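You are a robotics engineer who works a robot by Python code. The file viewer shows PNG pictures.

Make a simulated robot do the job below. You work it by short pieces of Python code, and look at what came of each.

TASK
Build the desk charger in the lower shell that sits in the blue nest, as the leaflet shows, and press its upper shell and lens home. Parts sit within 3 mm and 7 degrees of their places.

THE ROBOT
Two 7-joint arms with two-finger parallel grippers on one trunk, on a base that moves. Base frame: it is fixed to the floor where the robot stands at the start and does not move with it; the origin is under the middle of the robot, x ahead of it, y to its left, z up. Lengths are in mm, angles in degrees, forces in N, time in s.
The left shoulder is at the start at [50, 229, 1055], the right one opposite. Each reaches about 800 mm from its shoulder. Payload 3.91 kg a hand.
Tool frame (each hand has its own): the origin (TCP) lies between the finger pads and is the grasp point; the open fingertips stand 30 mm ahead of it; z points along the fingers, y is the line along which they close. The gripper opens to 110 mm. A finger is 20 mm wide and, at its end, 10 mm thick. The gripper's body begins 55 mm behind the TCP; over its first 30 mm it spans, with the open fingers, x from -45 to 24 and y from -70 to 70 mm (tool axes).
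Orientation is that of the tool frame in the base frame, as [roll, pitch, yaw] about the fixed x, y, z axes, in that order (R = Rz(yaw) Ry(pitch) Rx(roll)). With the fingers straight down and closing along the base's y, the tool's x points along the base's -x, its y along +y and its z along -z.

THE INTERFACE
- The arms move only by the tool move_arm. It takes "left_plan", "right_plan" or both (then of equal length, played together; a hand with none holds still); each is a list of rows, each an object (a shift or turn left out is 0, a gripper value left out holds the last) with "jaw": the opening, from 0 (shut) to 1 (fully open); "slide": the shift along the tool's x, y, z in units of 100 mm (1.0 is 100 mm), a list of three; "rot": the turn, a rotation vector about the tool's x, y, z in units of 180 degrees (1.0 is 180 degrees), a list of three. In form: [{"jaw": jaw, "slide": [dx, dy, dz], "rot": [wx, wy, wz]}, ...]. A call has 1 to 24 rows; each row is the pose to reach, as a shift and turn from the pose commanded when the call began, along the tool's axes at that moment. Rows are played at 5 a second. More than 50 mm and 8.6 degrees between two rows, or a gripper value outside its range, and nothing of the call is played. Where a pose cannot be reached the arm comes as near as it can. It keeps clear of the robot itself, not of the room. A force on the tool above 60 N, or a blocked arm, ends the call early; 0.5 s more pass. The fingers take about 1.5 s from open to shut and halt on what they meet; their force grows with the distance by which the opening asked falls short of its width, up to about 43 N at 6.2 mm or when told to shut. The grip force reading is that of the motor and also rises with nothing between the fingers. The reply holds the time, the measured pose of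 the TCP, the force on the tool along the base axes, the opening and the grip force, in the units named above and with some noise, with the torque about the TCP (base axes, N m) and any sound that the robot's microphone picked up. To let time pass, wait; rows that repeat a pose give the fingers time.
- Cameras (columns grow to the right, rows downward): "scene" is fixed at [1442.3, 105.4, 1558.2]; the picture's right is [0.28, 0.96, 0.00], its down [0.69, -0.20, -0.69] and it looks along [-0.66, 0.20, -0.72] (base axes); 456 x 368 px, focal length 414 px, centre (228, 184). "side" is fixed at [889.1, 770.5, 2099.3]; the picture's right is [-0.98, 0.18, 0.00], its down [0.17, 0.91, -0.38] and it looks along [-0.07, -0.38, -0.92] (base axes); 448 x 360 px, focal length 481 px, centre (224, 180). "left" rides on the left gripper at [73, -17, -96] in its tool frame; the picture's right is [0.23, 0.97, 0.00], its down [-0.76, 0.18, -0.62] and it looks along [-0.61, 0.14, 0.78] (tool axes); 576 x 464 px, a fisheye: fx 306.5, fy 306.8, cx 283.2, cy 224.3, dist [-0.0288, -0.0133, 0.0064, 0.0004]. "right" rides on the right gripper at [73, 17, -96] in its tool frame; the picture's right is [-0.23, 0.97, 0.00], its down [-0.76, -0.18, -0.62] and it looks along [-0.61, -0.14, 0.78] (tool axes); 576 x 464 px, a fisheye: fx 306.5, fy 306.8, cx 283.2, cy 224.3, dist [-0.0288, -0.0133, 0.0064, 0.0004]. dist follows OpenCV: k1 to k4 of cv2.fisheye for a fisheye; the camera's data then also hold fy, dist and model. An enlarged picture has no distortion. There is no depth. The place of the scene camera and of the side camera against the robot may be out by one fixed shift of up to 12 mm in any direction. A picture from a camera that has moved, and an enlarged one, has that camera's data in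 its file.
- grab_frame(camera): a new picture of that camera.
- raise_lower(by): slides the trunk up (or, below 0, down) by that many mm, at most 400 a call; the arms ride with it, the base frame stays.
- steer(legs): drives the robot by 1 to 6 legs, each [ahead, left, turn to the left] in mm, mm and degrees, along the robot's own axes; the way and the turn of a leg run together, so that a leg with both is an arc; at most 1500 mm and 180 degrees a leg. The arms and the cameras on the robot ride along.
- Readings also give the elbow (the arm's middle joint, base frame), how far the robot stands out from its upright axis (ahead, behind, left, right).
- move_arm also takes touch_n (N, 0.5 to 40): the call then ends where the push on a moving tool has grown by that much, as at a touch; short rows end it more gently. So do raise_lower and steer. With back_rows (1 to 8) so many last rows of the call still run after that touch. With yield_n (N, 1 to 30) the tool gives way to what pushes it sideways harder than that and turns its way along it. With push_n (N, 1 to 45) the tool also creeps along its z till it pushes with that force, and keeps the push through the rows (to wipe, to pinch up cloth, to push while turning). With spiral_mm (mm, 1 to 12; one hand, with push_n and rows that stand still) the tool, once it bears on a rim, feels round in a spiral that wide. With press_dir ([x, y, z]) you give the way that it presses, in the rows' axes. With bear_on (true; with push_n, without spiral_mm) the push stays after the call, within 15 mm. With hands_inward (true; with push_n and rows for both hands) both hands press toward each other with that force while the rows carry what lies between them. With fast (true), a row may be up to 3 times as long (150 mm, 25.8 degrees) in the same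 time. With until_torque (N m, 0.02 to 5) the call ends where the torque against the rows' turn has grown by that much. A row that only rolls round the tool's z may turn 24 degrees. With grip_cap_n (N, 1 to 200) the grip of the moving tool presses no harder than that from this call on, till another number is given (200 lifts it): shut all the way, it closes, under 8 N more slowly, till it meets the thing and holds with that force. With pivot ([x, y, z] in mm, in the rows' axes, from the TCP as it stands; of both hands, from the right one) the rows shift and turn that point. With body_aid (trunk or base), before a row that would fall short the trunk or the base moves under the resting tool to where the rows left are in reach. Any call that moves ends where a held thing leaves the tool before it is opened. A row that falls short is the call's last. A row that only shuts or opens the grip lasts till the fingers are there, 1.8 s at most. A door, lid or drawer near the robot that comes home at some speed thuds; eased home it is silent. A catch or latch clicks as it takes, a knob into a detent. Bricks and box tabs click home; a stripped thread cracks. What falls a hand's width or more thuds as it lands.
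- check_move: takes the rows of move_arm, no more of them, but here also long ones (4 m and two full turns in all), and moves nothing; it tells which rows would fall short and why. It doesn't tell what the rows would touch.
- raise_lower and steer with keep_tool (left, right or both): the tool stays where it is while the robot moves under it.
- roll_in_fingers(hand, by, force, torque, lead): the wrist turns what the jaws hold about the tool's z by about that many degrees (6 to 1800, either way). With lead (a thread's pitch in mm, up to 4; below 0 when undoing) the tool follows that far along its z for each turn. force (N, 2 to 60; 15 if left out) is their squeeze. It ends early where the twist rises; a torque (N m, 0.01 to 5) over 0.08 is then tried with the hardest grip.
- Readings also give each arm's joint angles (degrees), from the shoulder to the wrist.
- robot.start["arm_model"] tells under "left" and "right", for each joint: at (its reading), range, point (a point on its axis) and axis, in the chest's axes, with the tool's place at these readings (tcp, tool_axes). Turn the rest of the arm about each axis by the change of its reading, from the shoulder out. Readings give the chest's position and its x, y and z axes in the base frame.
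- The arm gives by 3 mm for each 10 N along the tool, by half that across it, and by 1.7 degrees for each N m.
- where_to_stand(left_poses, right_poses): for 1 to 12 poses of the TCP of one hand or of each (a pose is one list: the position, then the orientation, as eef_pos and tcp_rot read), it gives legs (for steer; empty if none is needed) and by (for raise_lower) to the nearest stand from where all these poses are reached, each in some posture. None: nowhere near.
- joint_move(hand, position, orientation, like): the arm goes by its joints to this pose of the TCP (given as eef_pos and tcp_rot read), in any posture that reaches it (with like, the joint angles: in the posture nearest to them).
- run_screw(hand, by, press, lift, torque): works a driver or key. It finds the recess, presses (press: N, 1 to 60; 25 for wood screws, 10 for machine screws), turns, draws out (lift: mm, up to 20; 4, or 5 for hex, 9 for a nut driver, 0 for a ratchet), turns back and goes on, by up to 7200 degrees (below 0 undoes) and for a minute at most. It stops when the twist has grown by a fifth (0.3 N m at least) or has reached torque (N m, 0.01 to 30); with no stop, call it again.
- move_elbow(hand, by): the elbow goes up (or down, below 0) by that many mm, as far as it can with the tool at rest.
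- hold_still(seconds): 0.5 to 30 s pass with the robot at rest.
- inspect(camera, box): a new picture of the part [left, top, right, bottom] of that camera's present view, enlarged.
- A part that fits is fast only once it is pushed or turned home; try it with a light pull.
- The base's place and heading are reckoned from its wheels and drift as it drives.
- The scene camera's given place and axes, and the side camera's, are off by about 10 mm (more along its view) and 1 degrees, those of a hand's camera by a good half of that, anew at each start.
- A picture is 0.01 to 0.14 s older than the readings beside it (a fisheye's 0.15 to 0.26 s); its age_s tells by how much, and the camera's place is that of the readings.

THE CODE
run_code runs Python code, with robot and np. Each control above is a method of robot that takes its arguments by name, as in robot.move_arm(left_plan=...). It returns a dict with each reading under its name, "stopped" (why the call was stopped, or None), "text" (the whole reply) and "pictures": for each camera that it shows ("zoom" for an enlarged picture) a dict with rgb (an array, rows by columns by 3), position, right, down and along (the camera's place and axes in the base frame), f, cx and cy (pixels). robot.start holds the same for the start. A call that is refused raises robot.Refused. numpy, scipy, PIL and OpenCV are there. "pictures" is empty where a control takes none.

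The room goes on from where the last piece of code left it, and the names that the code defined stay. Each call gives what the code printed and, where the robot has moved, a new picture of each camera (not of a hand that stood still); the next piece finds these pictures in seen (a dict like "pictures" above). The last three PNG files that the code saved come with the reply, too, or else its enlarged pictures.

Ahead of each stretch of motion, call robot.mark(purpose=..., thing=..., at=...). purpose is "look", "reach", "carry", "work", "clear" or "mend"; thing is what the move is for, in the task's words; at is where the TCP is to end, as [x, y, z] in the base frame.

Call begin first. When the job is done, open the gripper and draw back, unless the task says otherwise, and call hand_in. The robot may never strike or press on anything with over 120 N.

Request:
begin()

```text
The code runs in /workdir/runs/start0.
time_s: 0.0
left_eef_pos: [322.3, 141.4, 1071.0]
left_tcp_rot: [-179.9, 0.0, -179.9]
left_force: [-0.3, -0.1, -0.5]
left_ft_torque: [-0.03, -0.01, 0.01]
left_finger_gap: 110.2
left_grip_force: 0.1
left_joint angles: [103.8, 38.4, -62.9, 116.9, -61.8, 115.2, -92.2]
left_elbow: [295.2, 407.8, 1125.4]
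right_eef_pos: [378.9, -172.2, 1065.4]
right_tcp_rot: [179.9, -0.1, 180.0]
right_force: [0.7, -0.1, 0.5]
right_ft_torque: [0.02, -0.04, 0.02]
right_finger_gap: 109.8
right_grip_force: 0.1
right_joint angles: [103.9, 42.3, -68.3, 108.4, -68.5, 115.2, -107.0]
right_elbow: [284.7, -426.5, 1116.3]
trunk travel left (down, up): [-275.0, 228.0]
robot x, y, heading: [0.8, 1.7, 0.0]
stands out: [424.0, 295.0, 477.0, 492.0]
chest position: [-0.6, -0.5, 1054.7]
chest axes: [[1.0, 0.0, 0.0], [0.0, 1.0, 0.0], [0.0, 0.0, 1.0]]
at 0 s; pictures: scene, right, left, side
```

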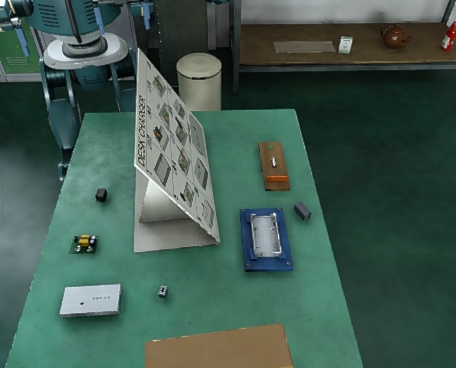

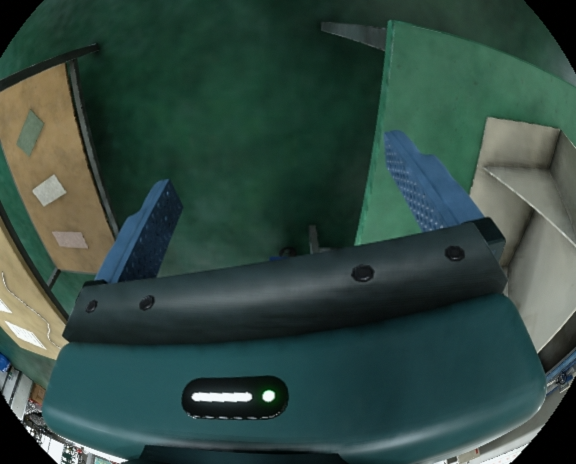

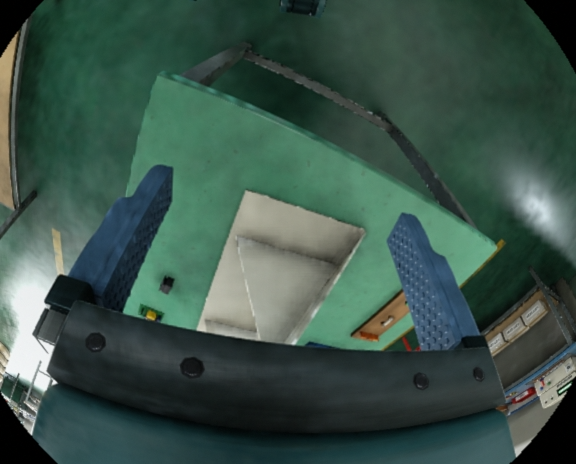

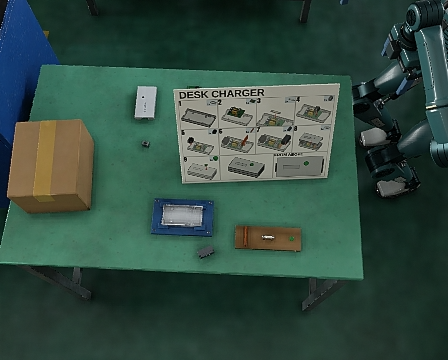

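```python
from PIL import Image
import cv2, json
print(robot.start.keys())
for k,v in robot.start.items():
    if k not in ('pictures','text'): print(k,v)
for k,v in robot.start['pictures'].items(): print(k,{a:b for a,b in v.items() if a!='rgb'})
def sv(rgb,name,s=1):
    im=Image.fromarray(np.asarray(rgb).astype(np.uint8))
    if s!=1: im=im.resize((int(im.width*s),int(im.height*s)),Image.LANCZOS)
    im.save(name)
r=robot.inspect(camera='side',box=[170,78,346,190])
print(r['pictures']['zoom']['rgb'].shape,{a:b for a,b in r['pictures']['zoom'].items() if a!='rgb'})
sv(r['pictures']['zoom']['rgb'],'a.png',2)
```

```text
dict_keys(['stopped', 'text', 'time_s', 'left_eef_pos', 'left_tcp_rot', 'left_force', 'left_ft_torque', 'left_finger_gap', 'left_grip_force', 'left_joint angles', 'left_elbow', 'right_eef_pos', 'right_tcp_rot', 'right_force', 'right_ft_torque', 'right_finger_gap', 'right_grip_force', 'right_joint angles', 'right_elbow', 'trunk travel left (down, up)', 'robot x, y, heading', 'stands out', 'chest position', 'chest axes', 'pictures', 'arm_model'])
stopped None
time_s 0.0
left_eef_pos [322.3, 141.4, 1071.0]
left_tcp_rot [-179.9, 0.0, -179.9]
left_force [-0.3, -0.1, -0.5]
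left_ft_torque [-0.03, -0.01, 0.01]
left_finger_gap 110.2
left_grip_force 0.1
left_joint angles [103.8, 38.4, -62.9, 116.9, -61.8, 115.2, -92.2]
left_elbow [295.2, 407.8, 1125.4]
right_eef_pos [378.9, -172.2, 1065.4]
right_tcp_rot [179.9, -0.1, 180.0]
right_force [0.7, -0.1, 0.5]
right_ft_torque [0.02, -0.04, 0.02]
right_finger_gap 109.8
right_grip_force 0.1
right_joint angles [103.9, 42.3, -68.3, 108.4, -68.5, 115.2, -107.0]
right_elbow [284.7, -426.5, 1116.3]
trunk travel left (down, up) [-275.0, 228.0]
robot x, y, heading [0.8, 1.7, 0.0]
stands out [424.0, 295.0, 477.0, 492.0]
chest position [-0.6, -0.5, 1054.7]
chest axes [[1.0, 0.0, 0.0], [0.0, 1.0, 0.0], [0.0, 0.0, 1.0]]
arm_model {'left': {'at': [103.82, 38.43, -62.94, 116.94, -61.8, 115.16, -92.25], 'range': [[-66.0, 170.0], [-23.0, 147.0], [-147.0, 147.0], [2.0, 144.0], [-164.0, 164.0], [-115.0, 115.0], [-172.0, 172.0]], 'point': [[50.0, 164.6, 0.0], [50.0, 229.0, 0.0], [120.7, 286.8, 17.4], [294.4, 407.7, 69.5], [315.5, 325.7, 119.0], [323.1, 141.4, 206.1], [323.1, 141.3, 151.1]], 'axis': [[0.0, -1.0, 0.0], [-0.2388, 0.0, 0.9711], [-0.7607, -0.6215, -0.1871], [0.4872, -0.3563, -0.7973], [-0.0376, 0.9036, -0.4268], [0.9991, 0.0413, -0.0006], [0.0005, 0.0018, 1.0]], 'slides': [False, False, False, False, False, False, False], 'tcp': [323.0, 141.1, 16.1], 'tool_axes': [[-1.0, -0.002, 0.0006], [-0.002, 1.0, -0.0018], [-0.0005, -0.0018, -1.0]]}, 'right': {'at': [103.88, 42.29, -68.31, 108.43, -68.46, 115.16, -107.0], 'range': [[-66.0, 170.0], [-23.0, 147.0], [-147.0, 147.0], [2.0, 144.0], [-164.0, 164.0], [-115.0, 115.0], [-172.0, 172.0]], 'point': [[50.0, -164.6, 0.0], [50.0, -229.0, 0.0], [116.8, -291.6, 16.5], [283.0, -423.9, 65.2], [325.3, -349.3, 112.7], [379.3, -172.8, 199.8], [379.2, -172.7, 144.8]], 'axis':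 [[0.0, -1.0, 0.0], [0.2399, 0.0, -0.9708], [0.7181, -0.6729, 0.1775], [-0.4644, -0.2734, 0.8424], [0.2647, 0.8648, 0.4266], [-0.9566, 0.2913, 0.003], [-0.0024, 0.0024, -1.0]], 'slides': [False, False, False, False, False, False, False], 'tcp': [378.8, -172.4, 9.8], 'tool_axes': [[-1.0, -0.0011, 0.0024], [-0.0011, 1.0, 0.0024], [-0.0024, 0.0024, -1.0]]}}
scene {'position': array([1442.3,  105.4, 1558.2]), 'right': array([0.2825, 0.9593, 0.    ]), 'down': array([ 0.6917, -0.2037, -0.6928]), 'along': array([-0.6646,  0.1957, -0.7211]), 'f': 414.1, 'cx': 228.0, 'cy': 184.0, 'age_s': 0.061}
right {'position': array([ 305.9, -154.5, 1159.9]), 'right': array([0.2249, 0.9744, 0.002 ]), 'down': array([ 0.7639, -0.1776,  0.6204]), 'along': array([ 0.6049, -0.1381, -0.7843]), 'f': 306.5, 'cx': 283.2, 'cy': 224.3, 'fy': 306.8, 'dist': array([-0.0288, -0.0133,  0.0064,  0.0004]), 'model': 'fisheye', 'age_s': 0.218}
left {'position': array([ 250.5,  123.2, 1166.9]), 'right': array([-0.2289,  0.9735, -0.0038]), 'down': array([0.7622, 0.1816, 0.6214]), 'along': array([ 0.6056,  0.1394, -0.7836]), 'f': 306.5, 'cx': 283.2, 'cy': 224.3, 'fy': 306.8, 'dist': array([-0.0288, -0.0133,  0.0064,  0.0004]), 'model': 'fisheye', 'age_s': 0.182}
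side {'position': array([ 889.1,  770.5, 2099.3]), 'right': array([-0.983 ,  0.1834,  0.    ]), 'down': array([ 0.1695,  0.9083, -0.3825]), 'along': array([-0.0701, -0.376 , -0.924 ]), 'f': 480.7, 'cx': 224.0, 'cy': 180.0, 'age_s': 0.115}
(360, 448, 3) {'position': array([ 889.1,  770.5, 2099.3]), 'right': array([-0.983 ,  0.1834,  0.    ]), 'down': array([ 0.1695,  0.9083, -0.3825]), 'along': array([-0.0701, -0.376 , -0.924 ]), 'f': 1223.6, 'cx': 137.5, 'cy': 297.1, 'age_s': 0.115}
at 0 s; pictures: a.png
```

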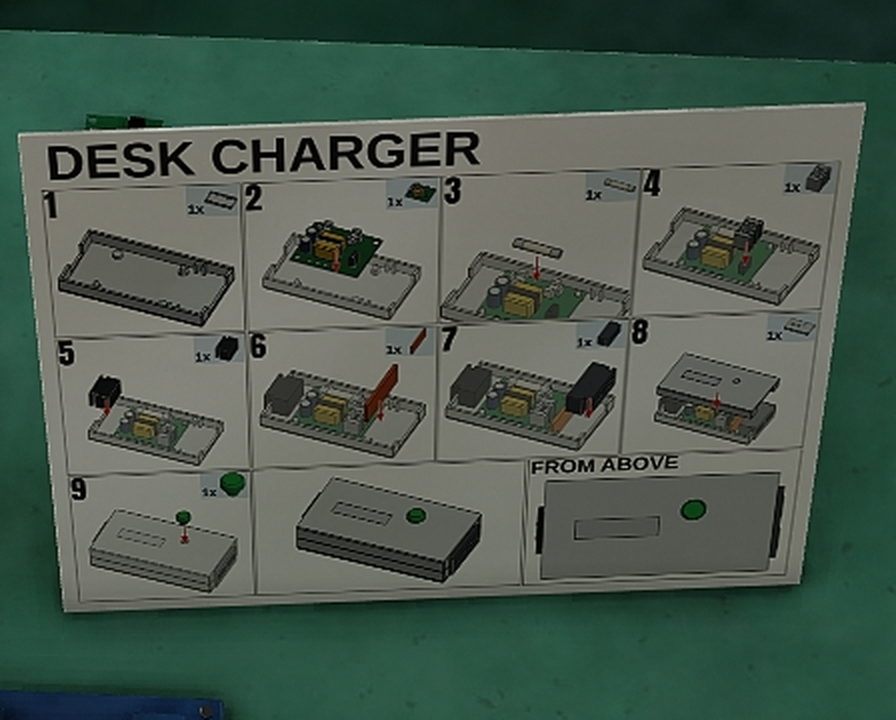

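```python
def zoom(cam,box,name=None,s=2):
    r=robot.inspect(camera=cam,box=[float(b) if not isinstance(b,int) else b for b in box])
    p=r['pictures']['zoom']
    if name: sv(p['rgb'],name,s)
    return p
zoom('side',[175,98,220,132],'a.png',2.5)
zoom('side',[215,98,260,132],'b.png',2.5)
zoom('side',[253,96,298,130],'c.png',2.5)
```

```text
at 0 s; pictures: a.png, b.png, c.png
```

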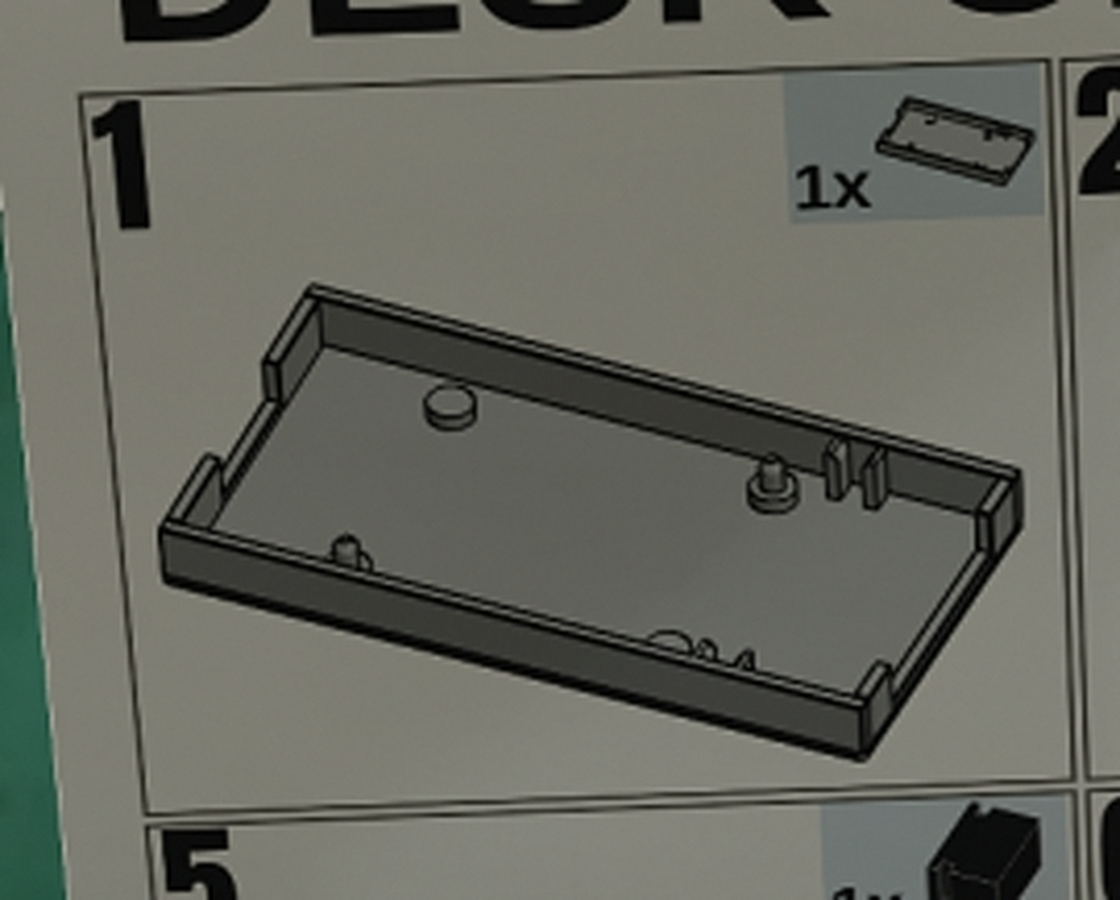

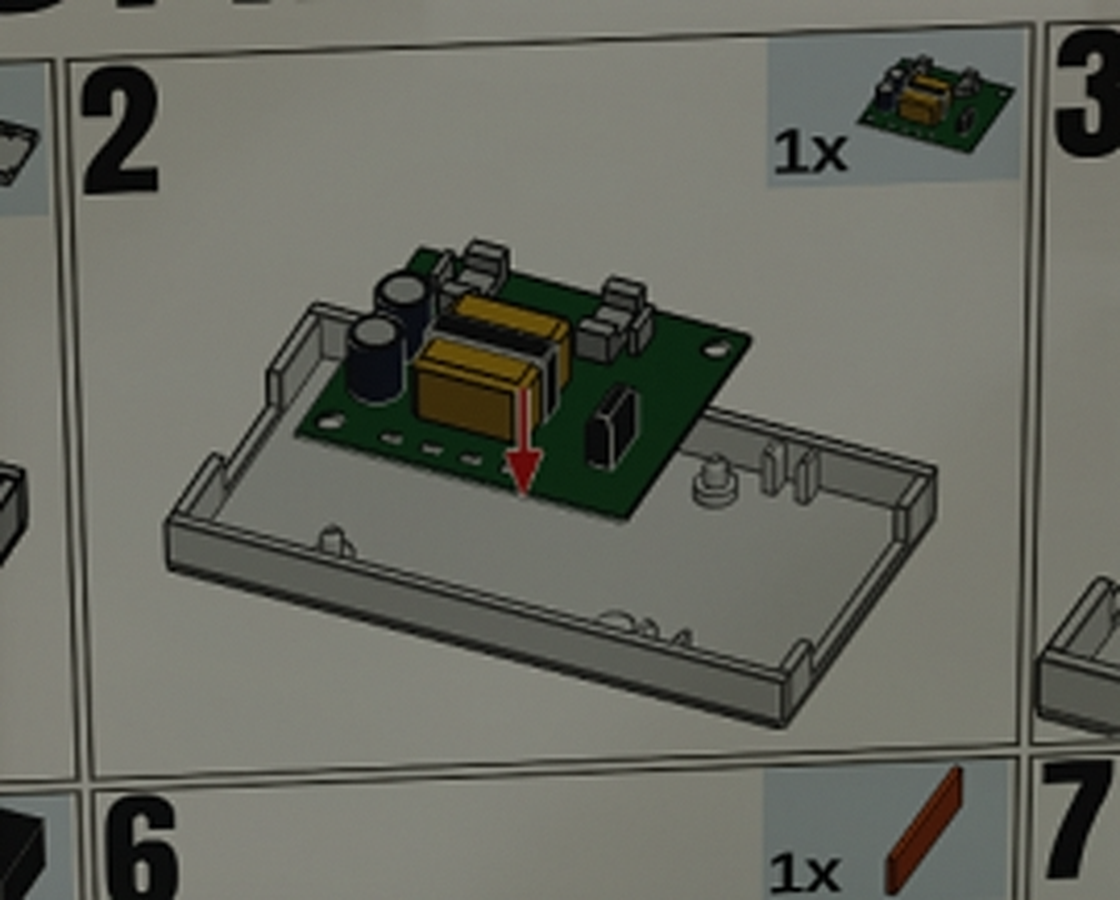

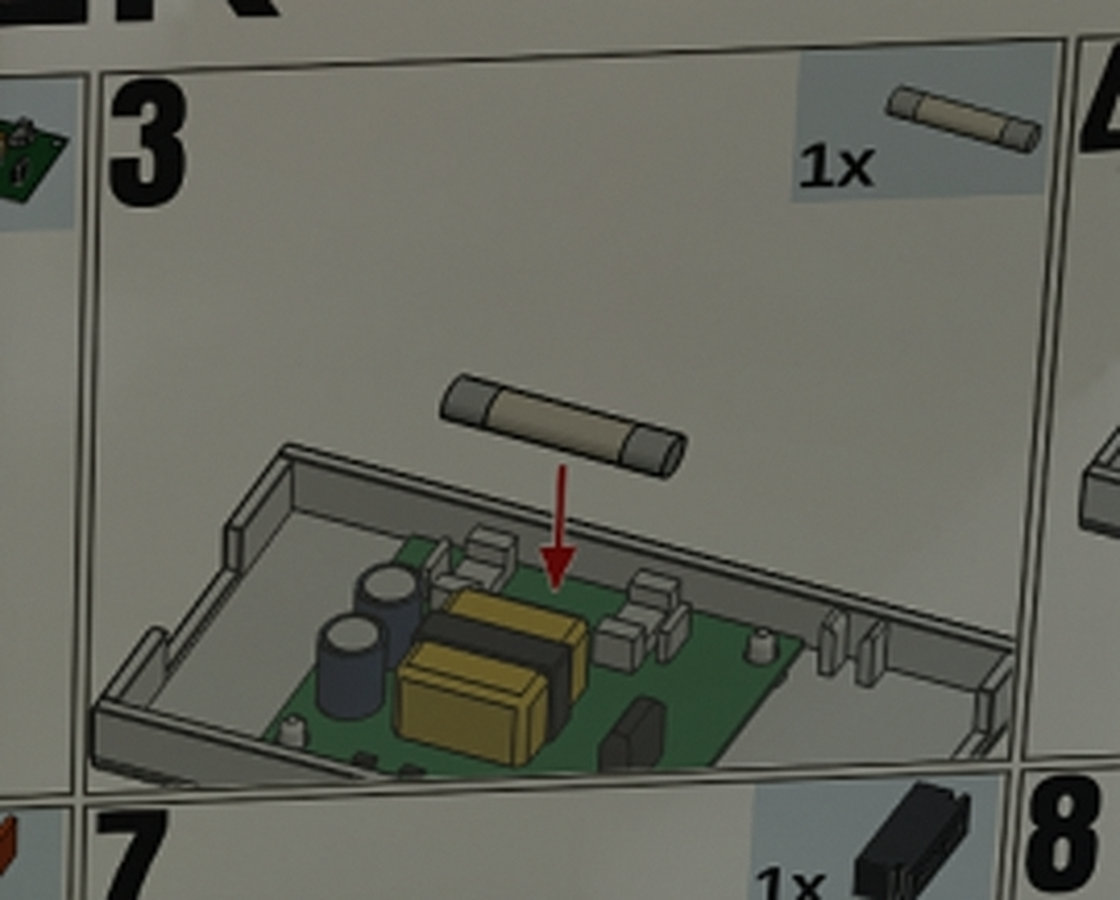

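```python
zoom('side',[292,94,337,128],'a.png',2.5)
zoom('side',[178,124,223,158],'b.png',2.5)
zoom('side',[215,123,260,157],'c.png',2.5)
```

```text
at 0 s; pictures: a.png, b.png, c.png
```

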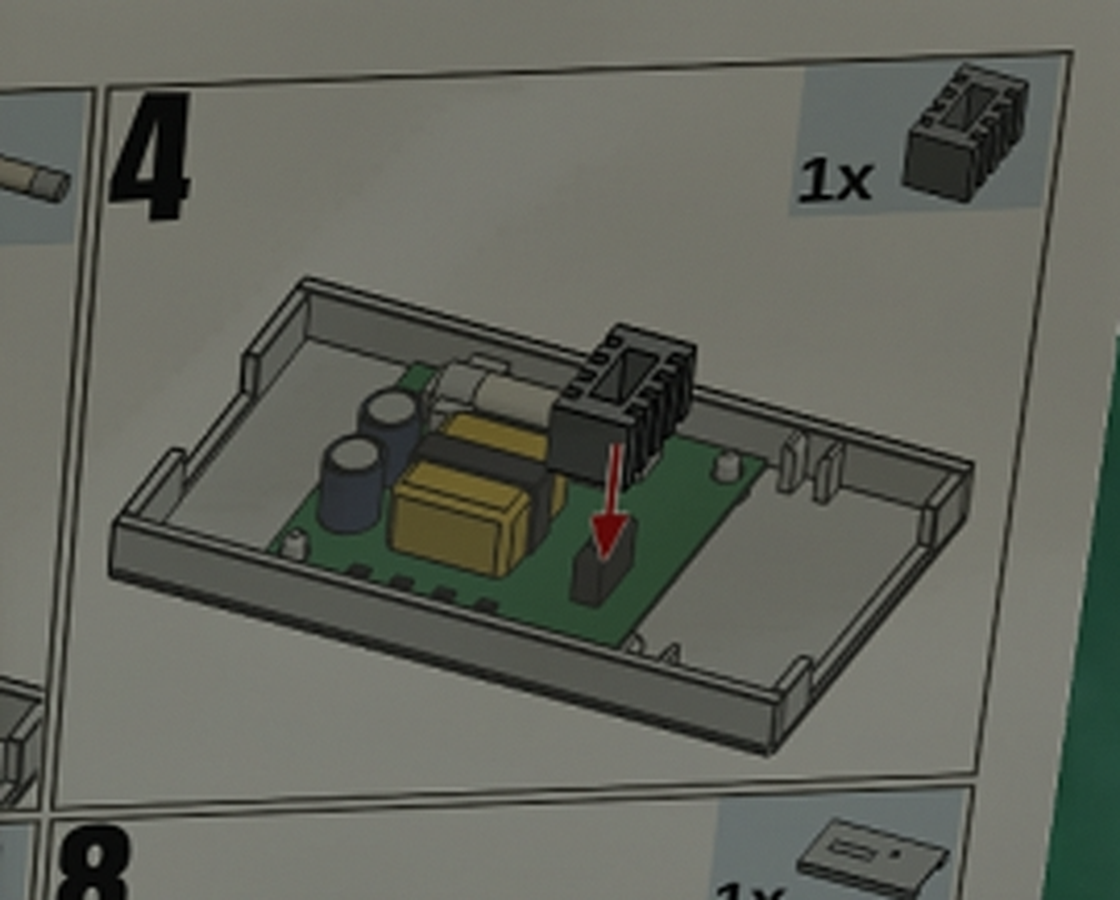

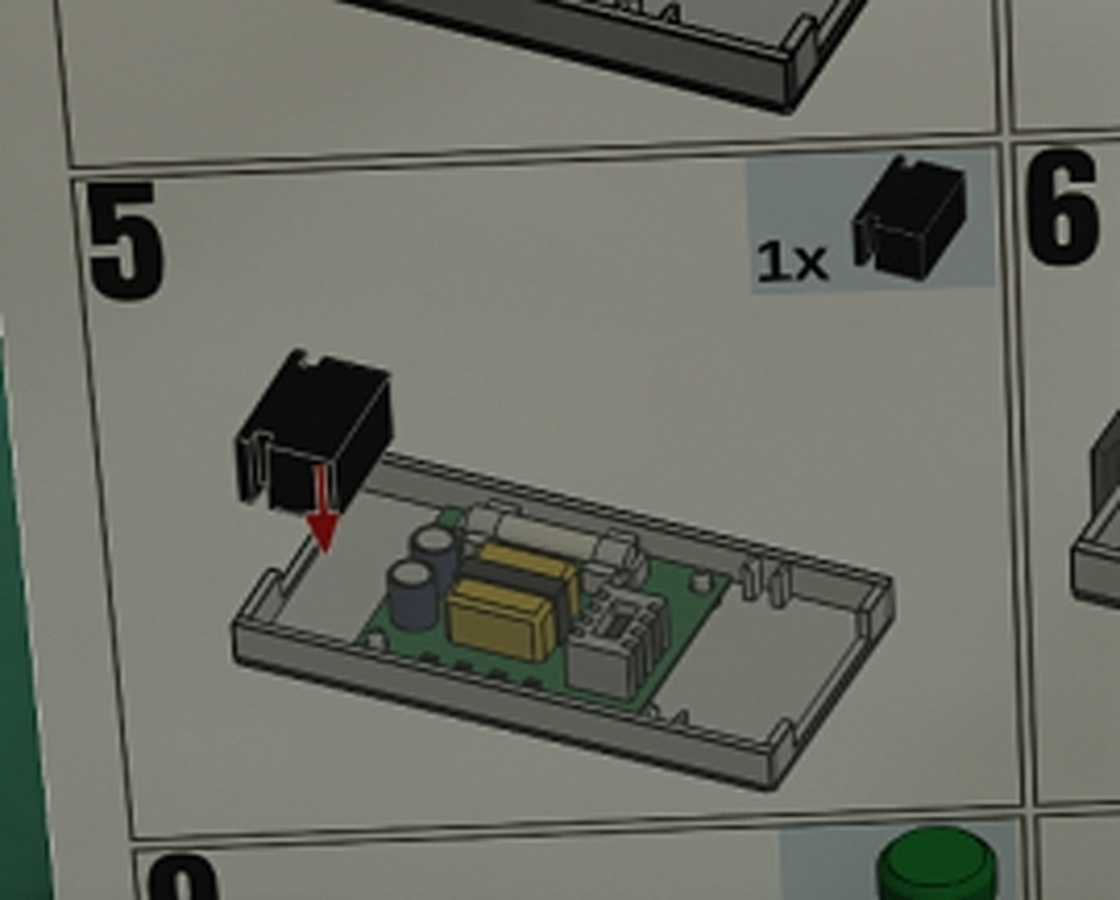

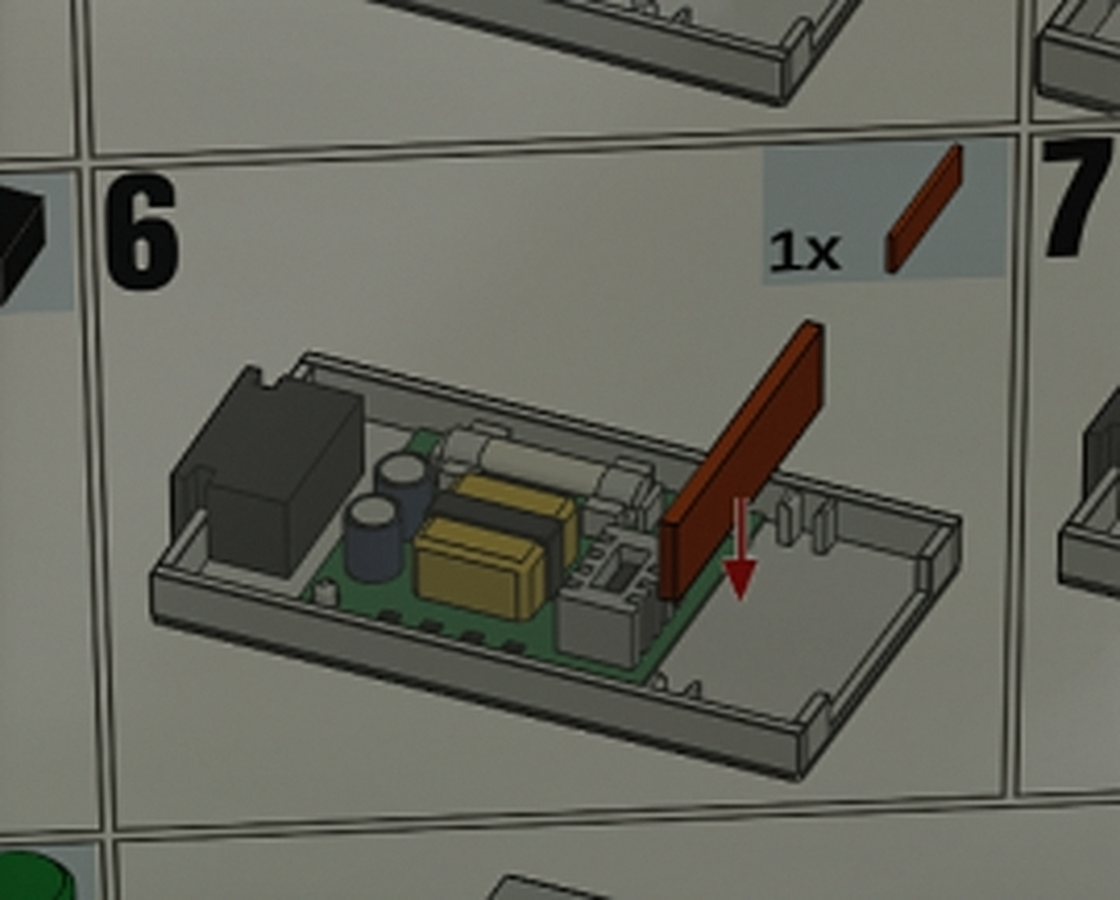

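```python
zoom('side',[252,121,297,155],'a.png',2.5)
zoom('side',[290,120,335,154],'b.png',2.5)
zoom('side',[180,140,330,190],'c.png',3)
```

```text
at 0 s; pictures: a.png, b.png, c.png
```

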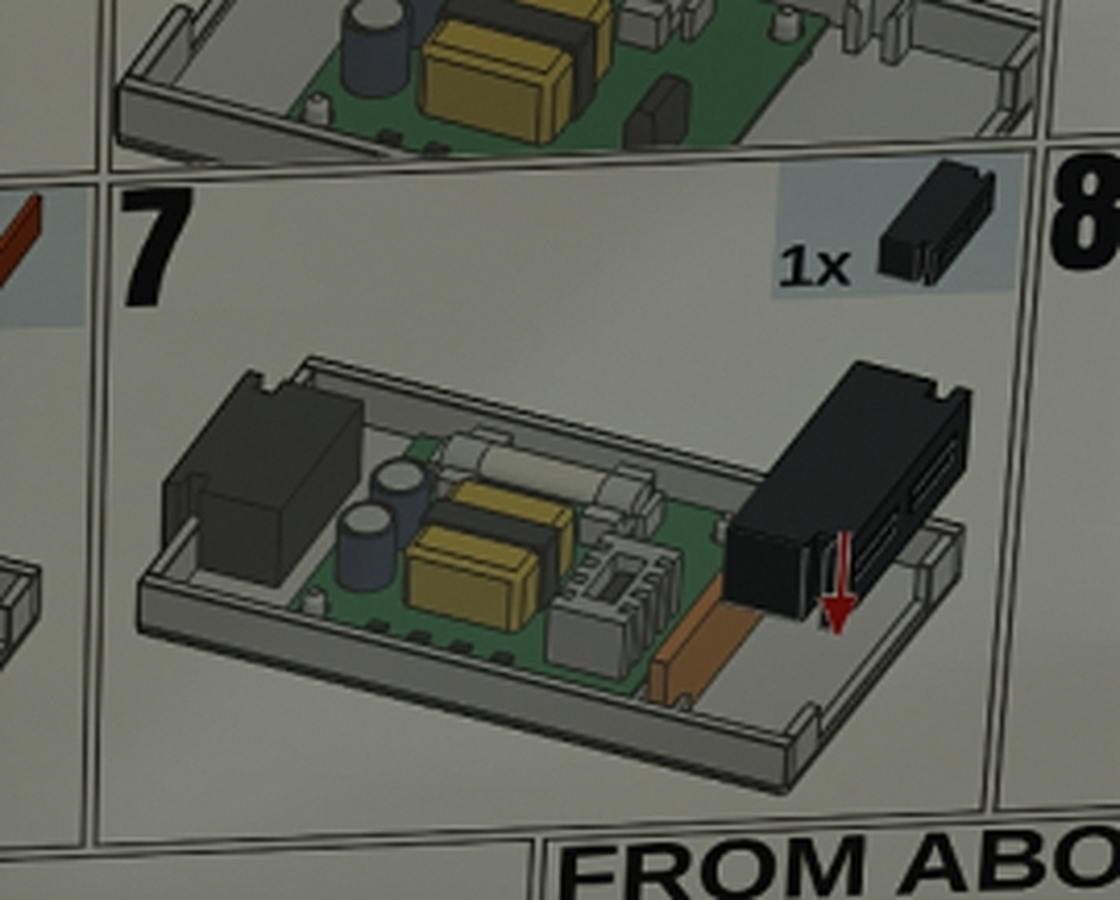

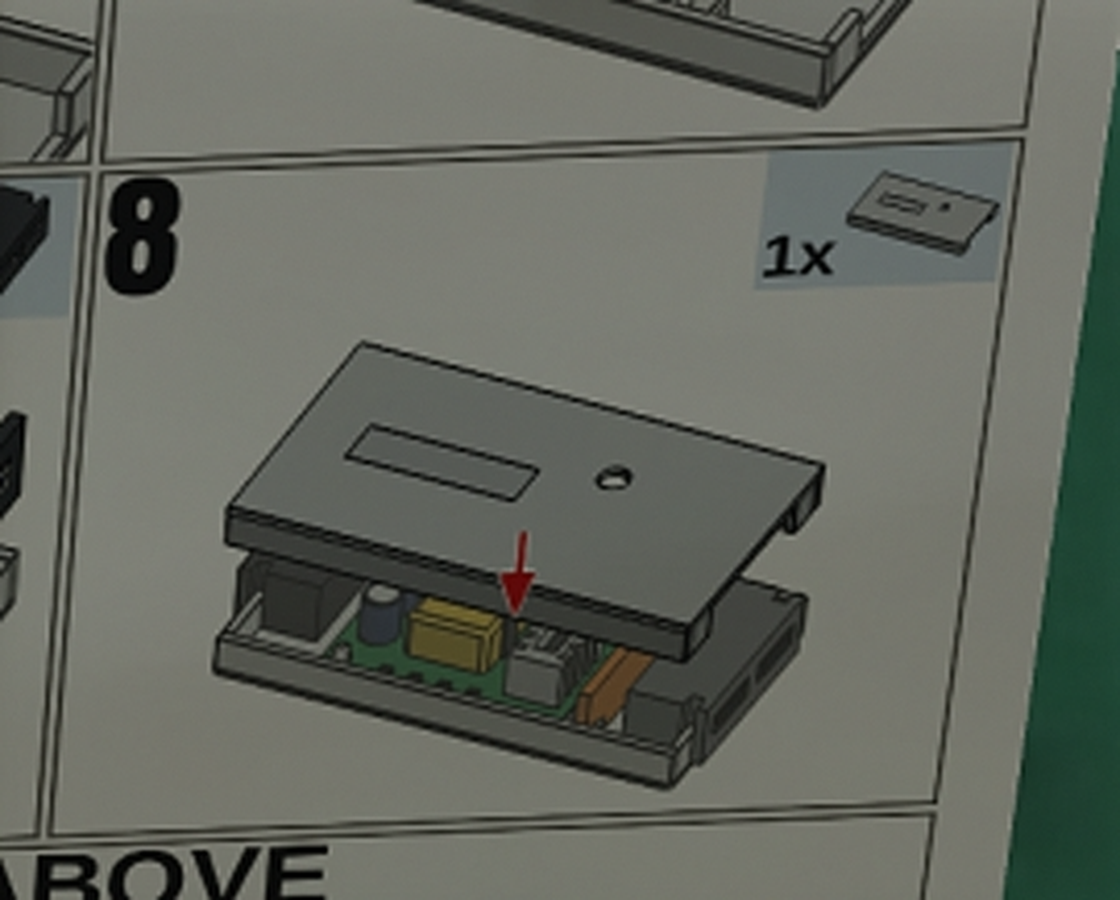

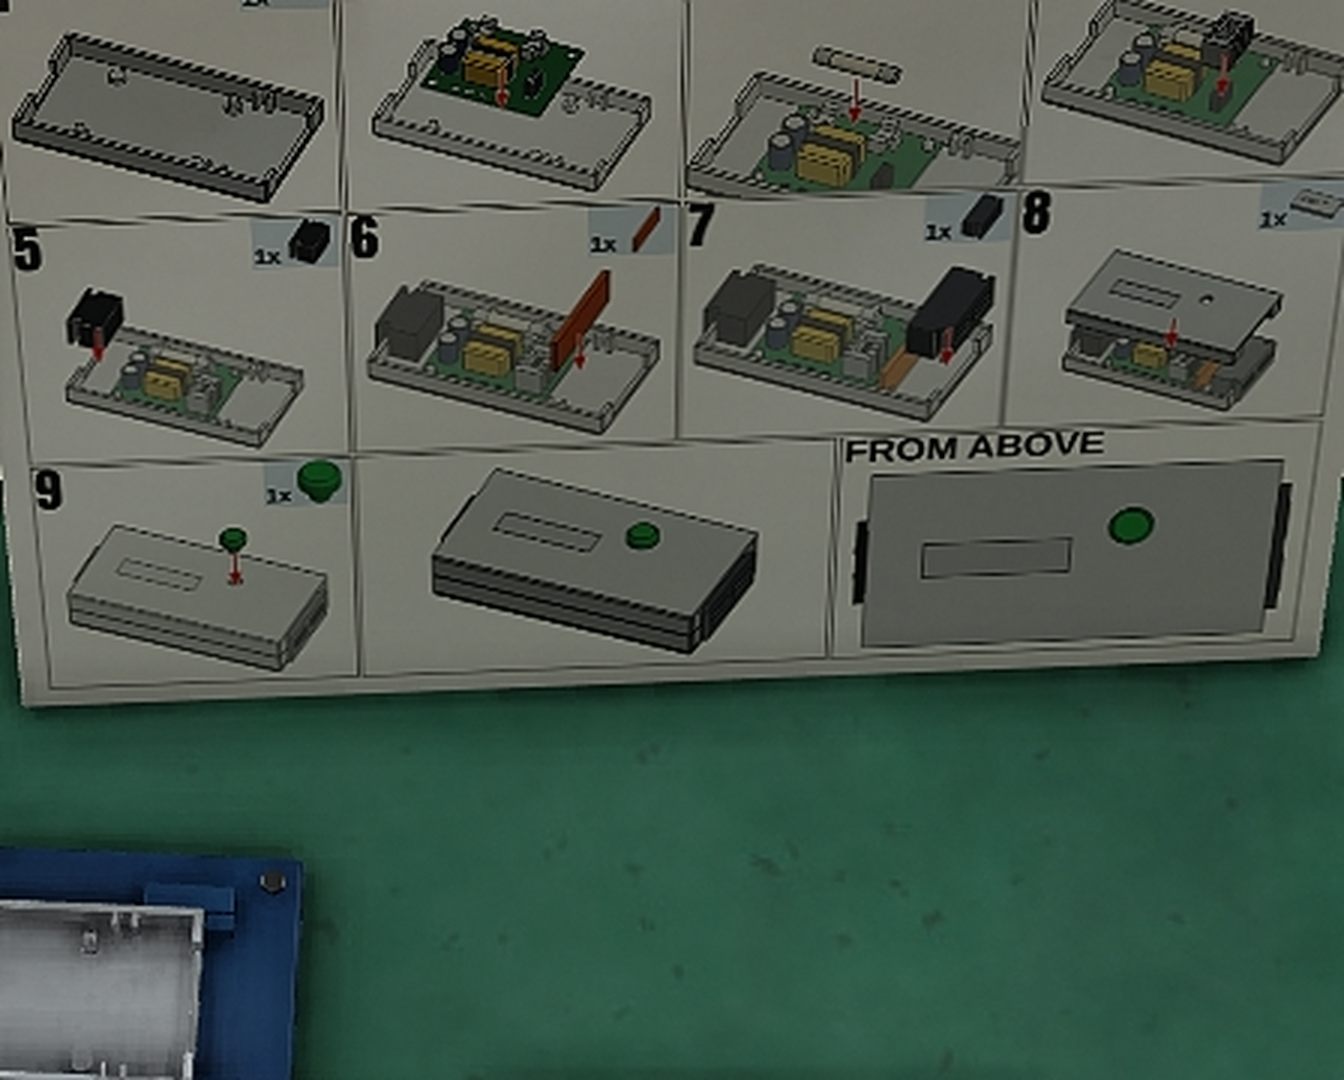

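```python
zoom('side',[146,188,220,248],'a.png',2.5)
zoom('side',[228,210,304,270],'b.png',2.5)
zoom('side',[110,80,200,155],'c.png',2.5)
```

```text
at 0 s; pictures: a.png, b.png, c.png
```

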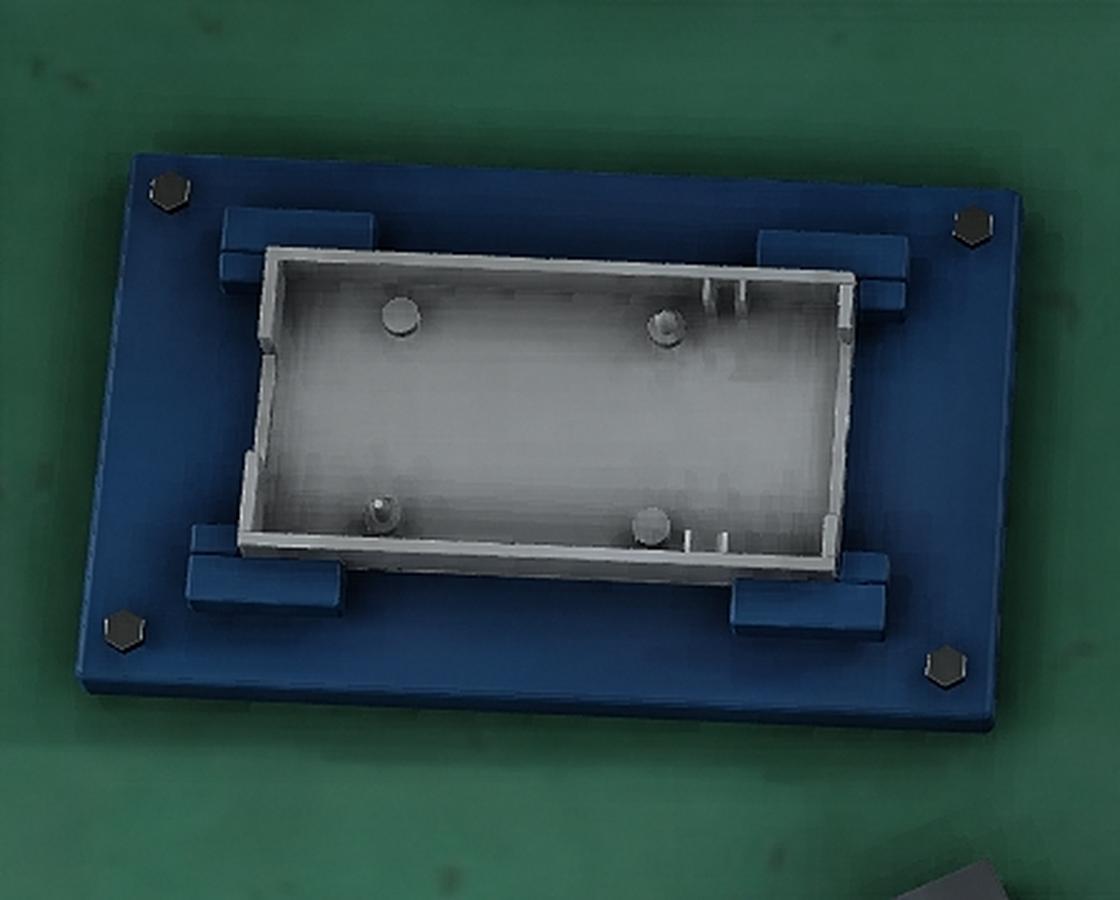

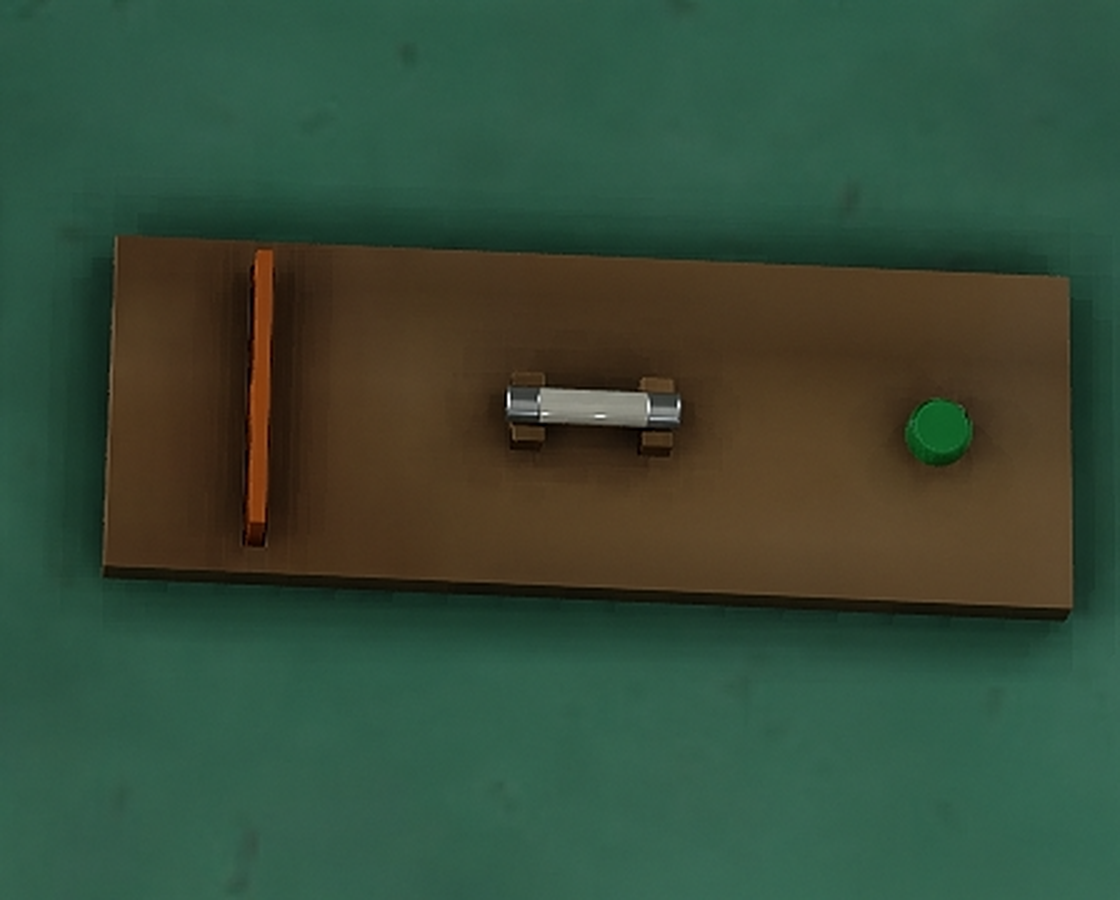

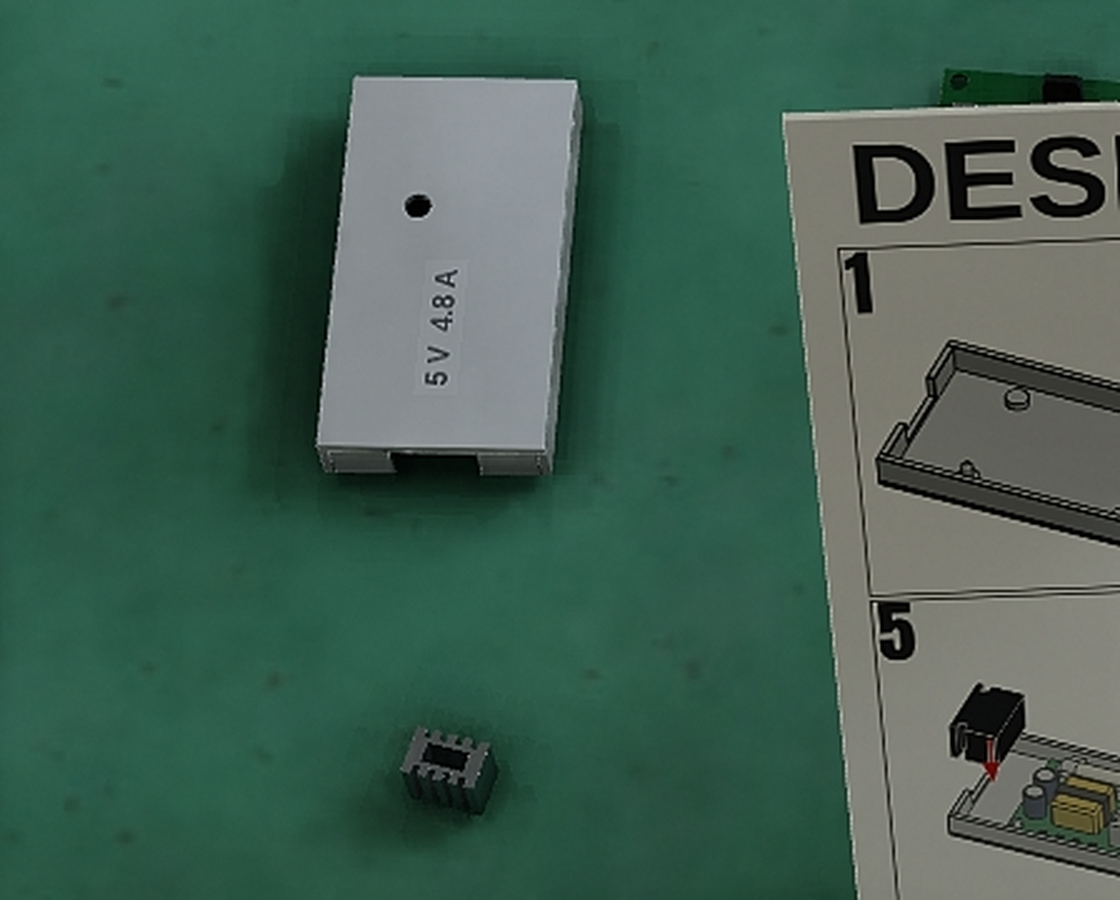

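```python
zoom('scene',[225,198,320,275],'a.png',2.5)
zoom('scene',[238,135,314,197],'b.png',2.5)
zoom('scene',[45,180,200,325],'c.png',2.5)
```

```text
at 0 s; pictures: a.png, b.png, c.png
```

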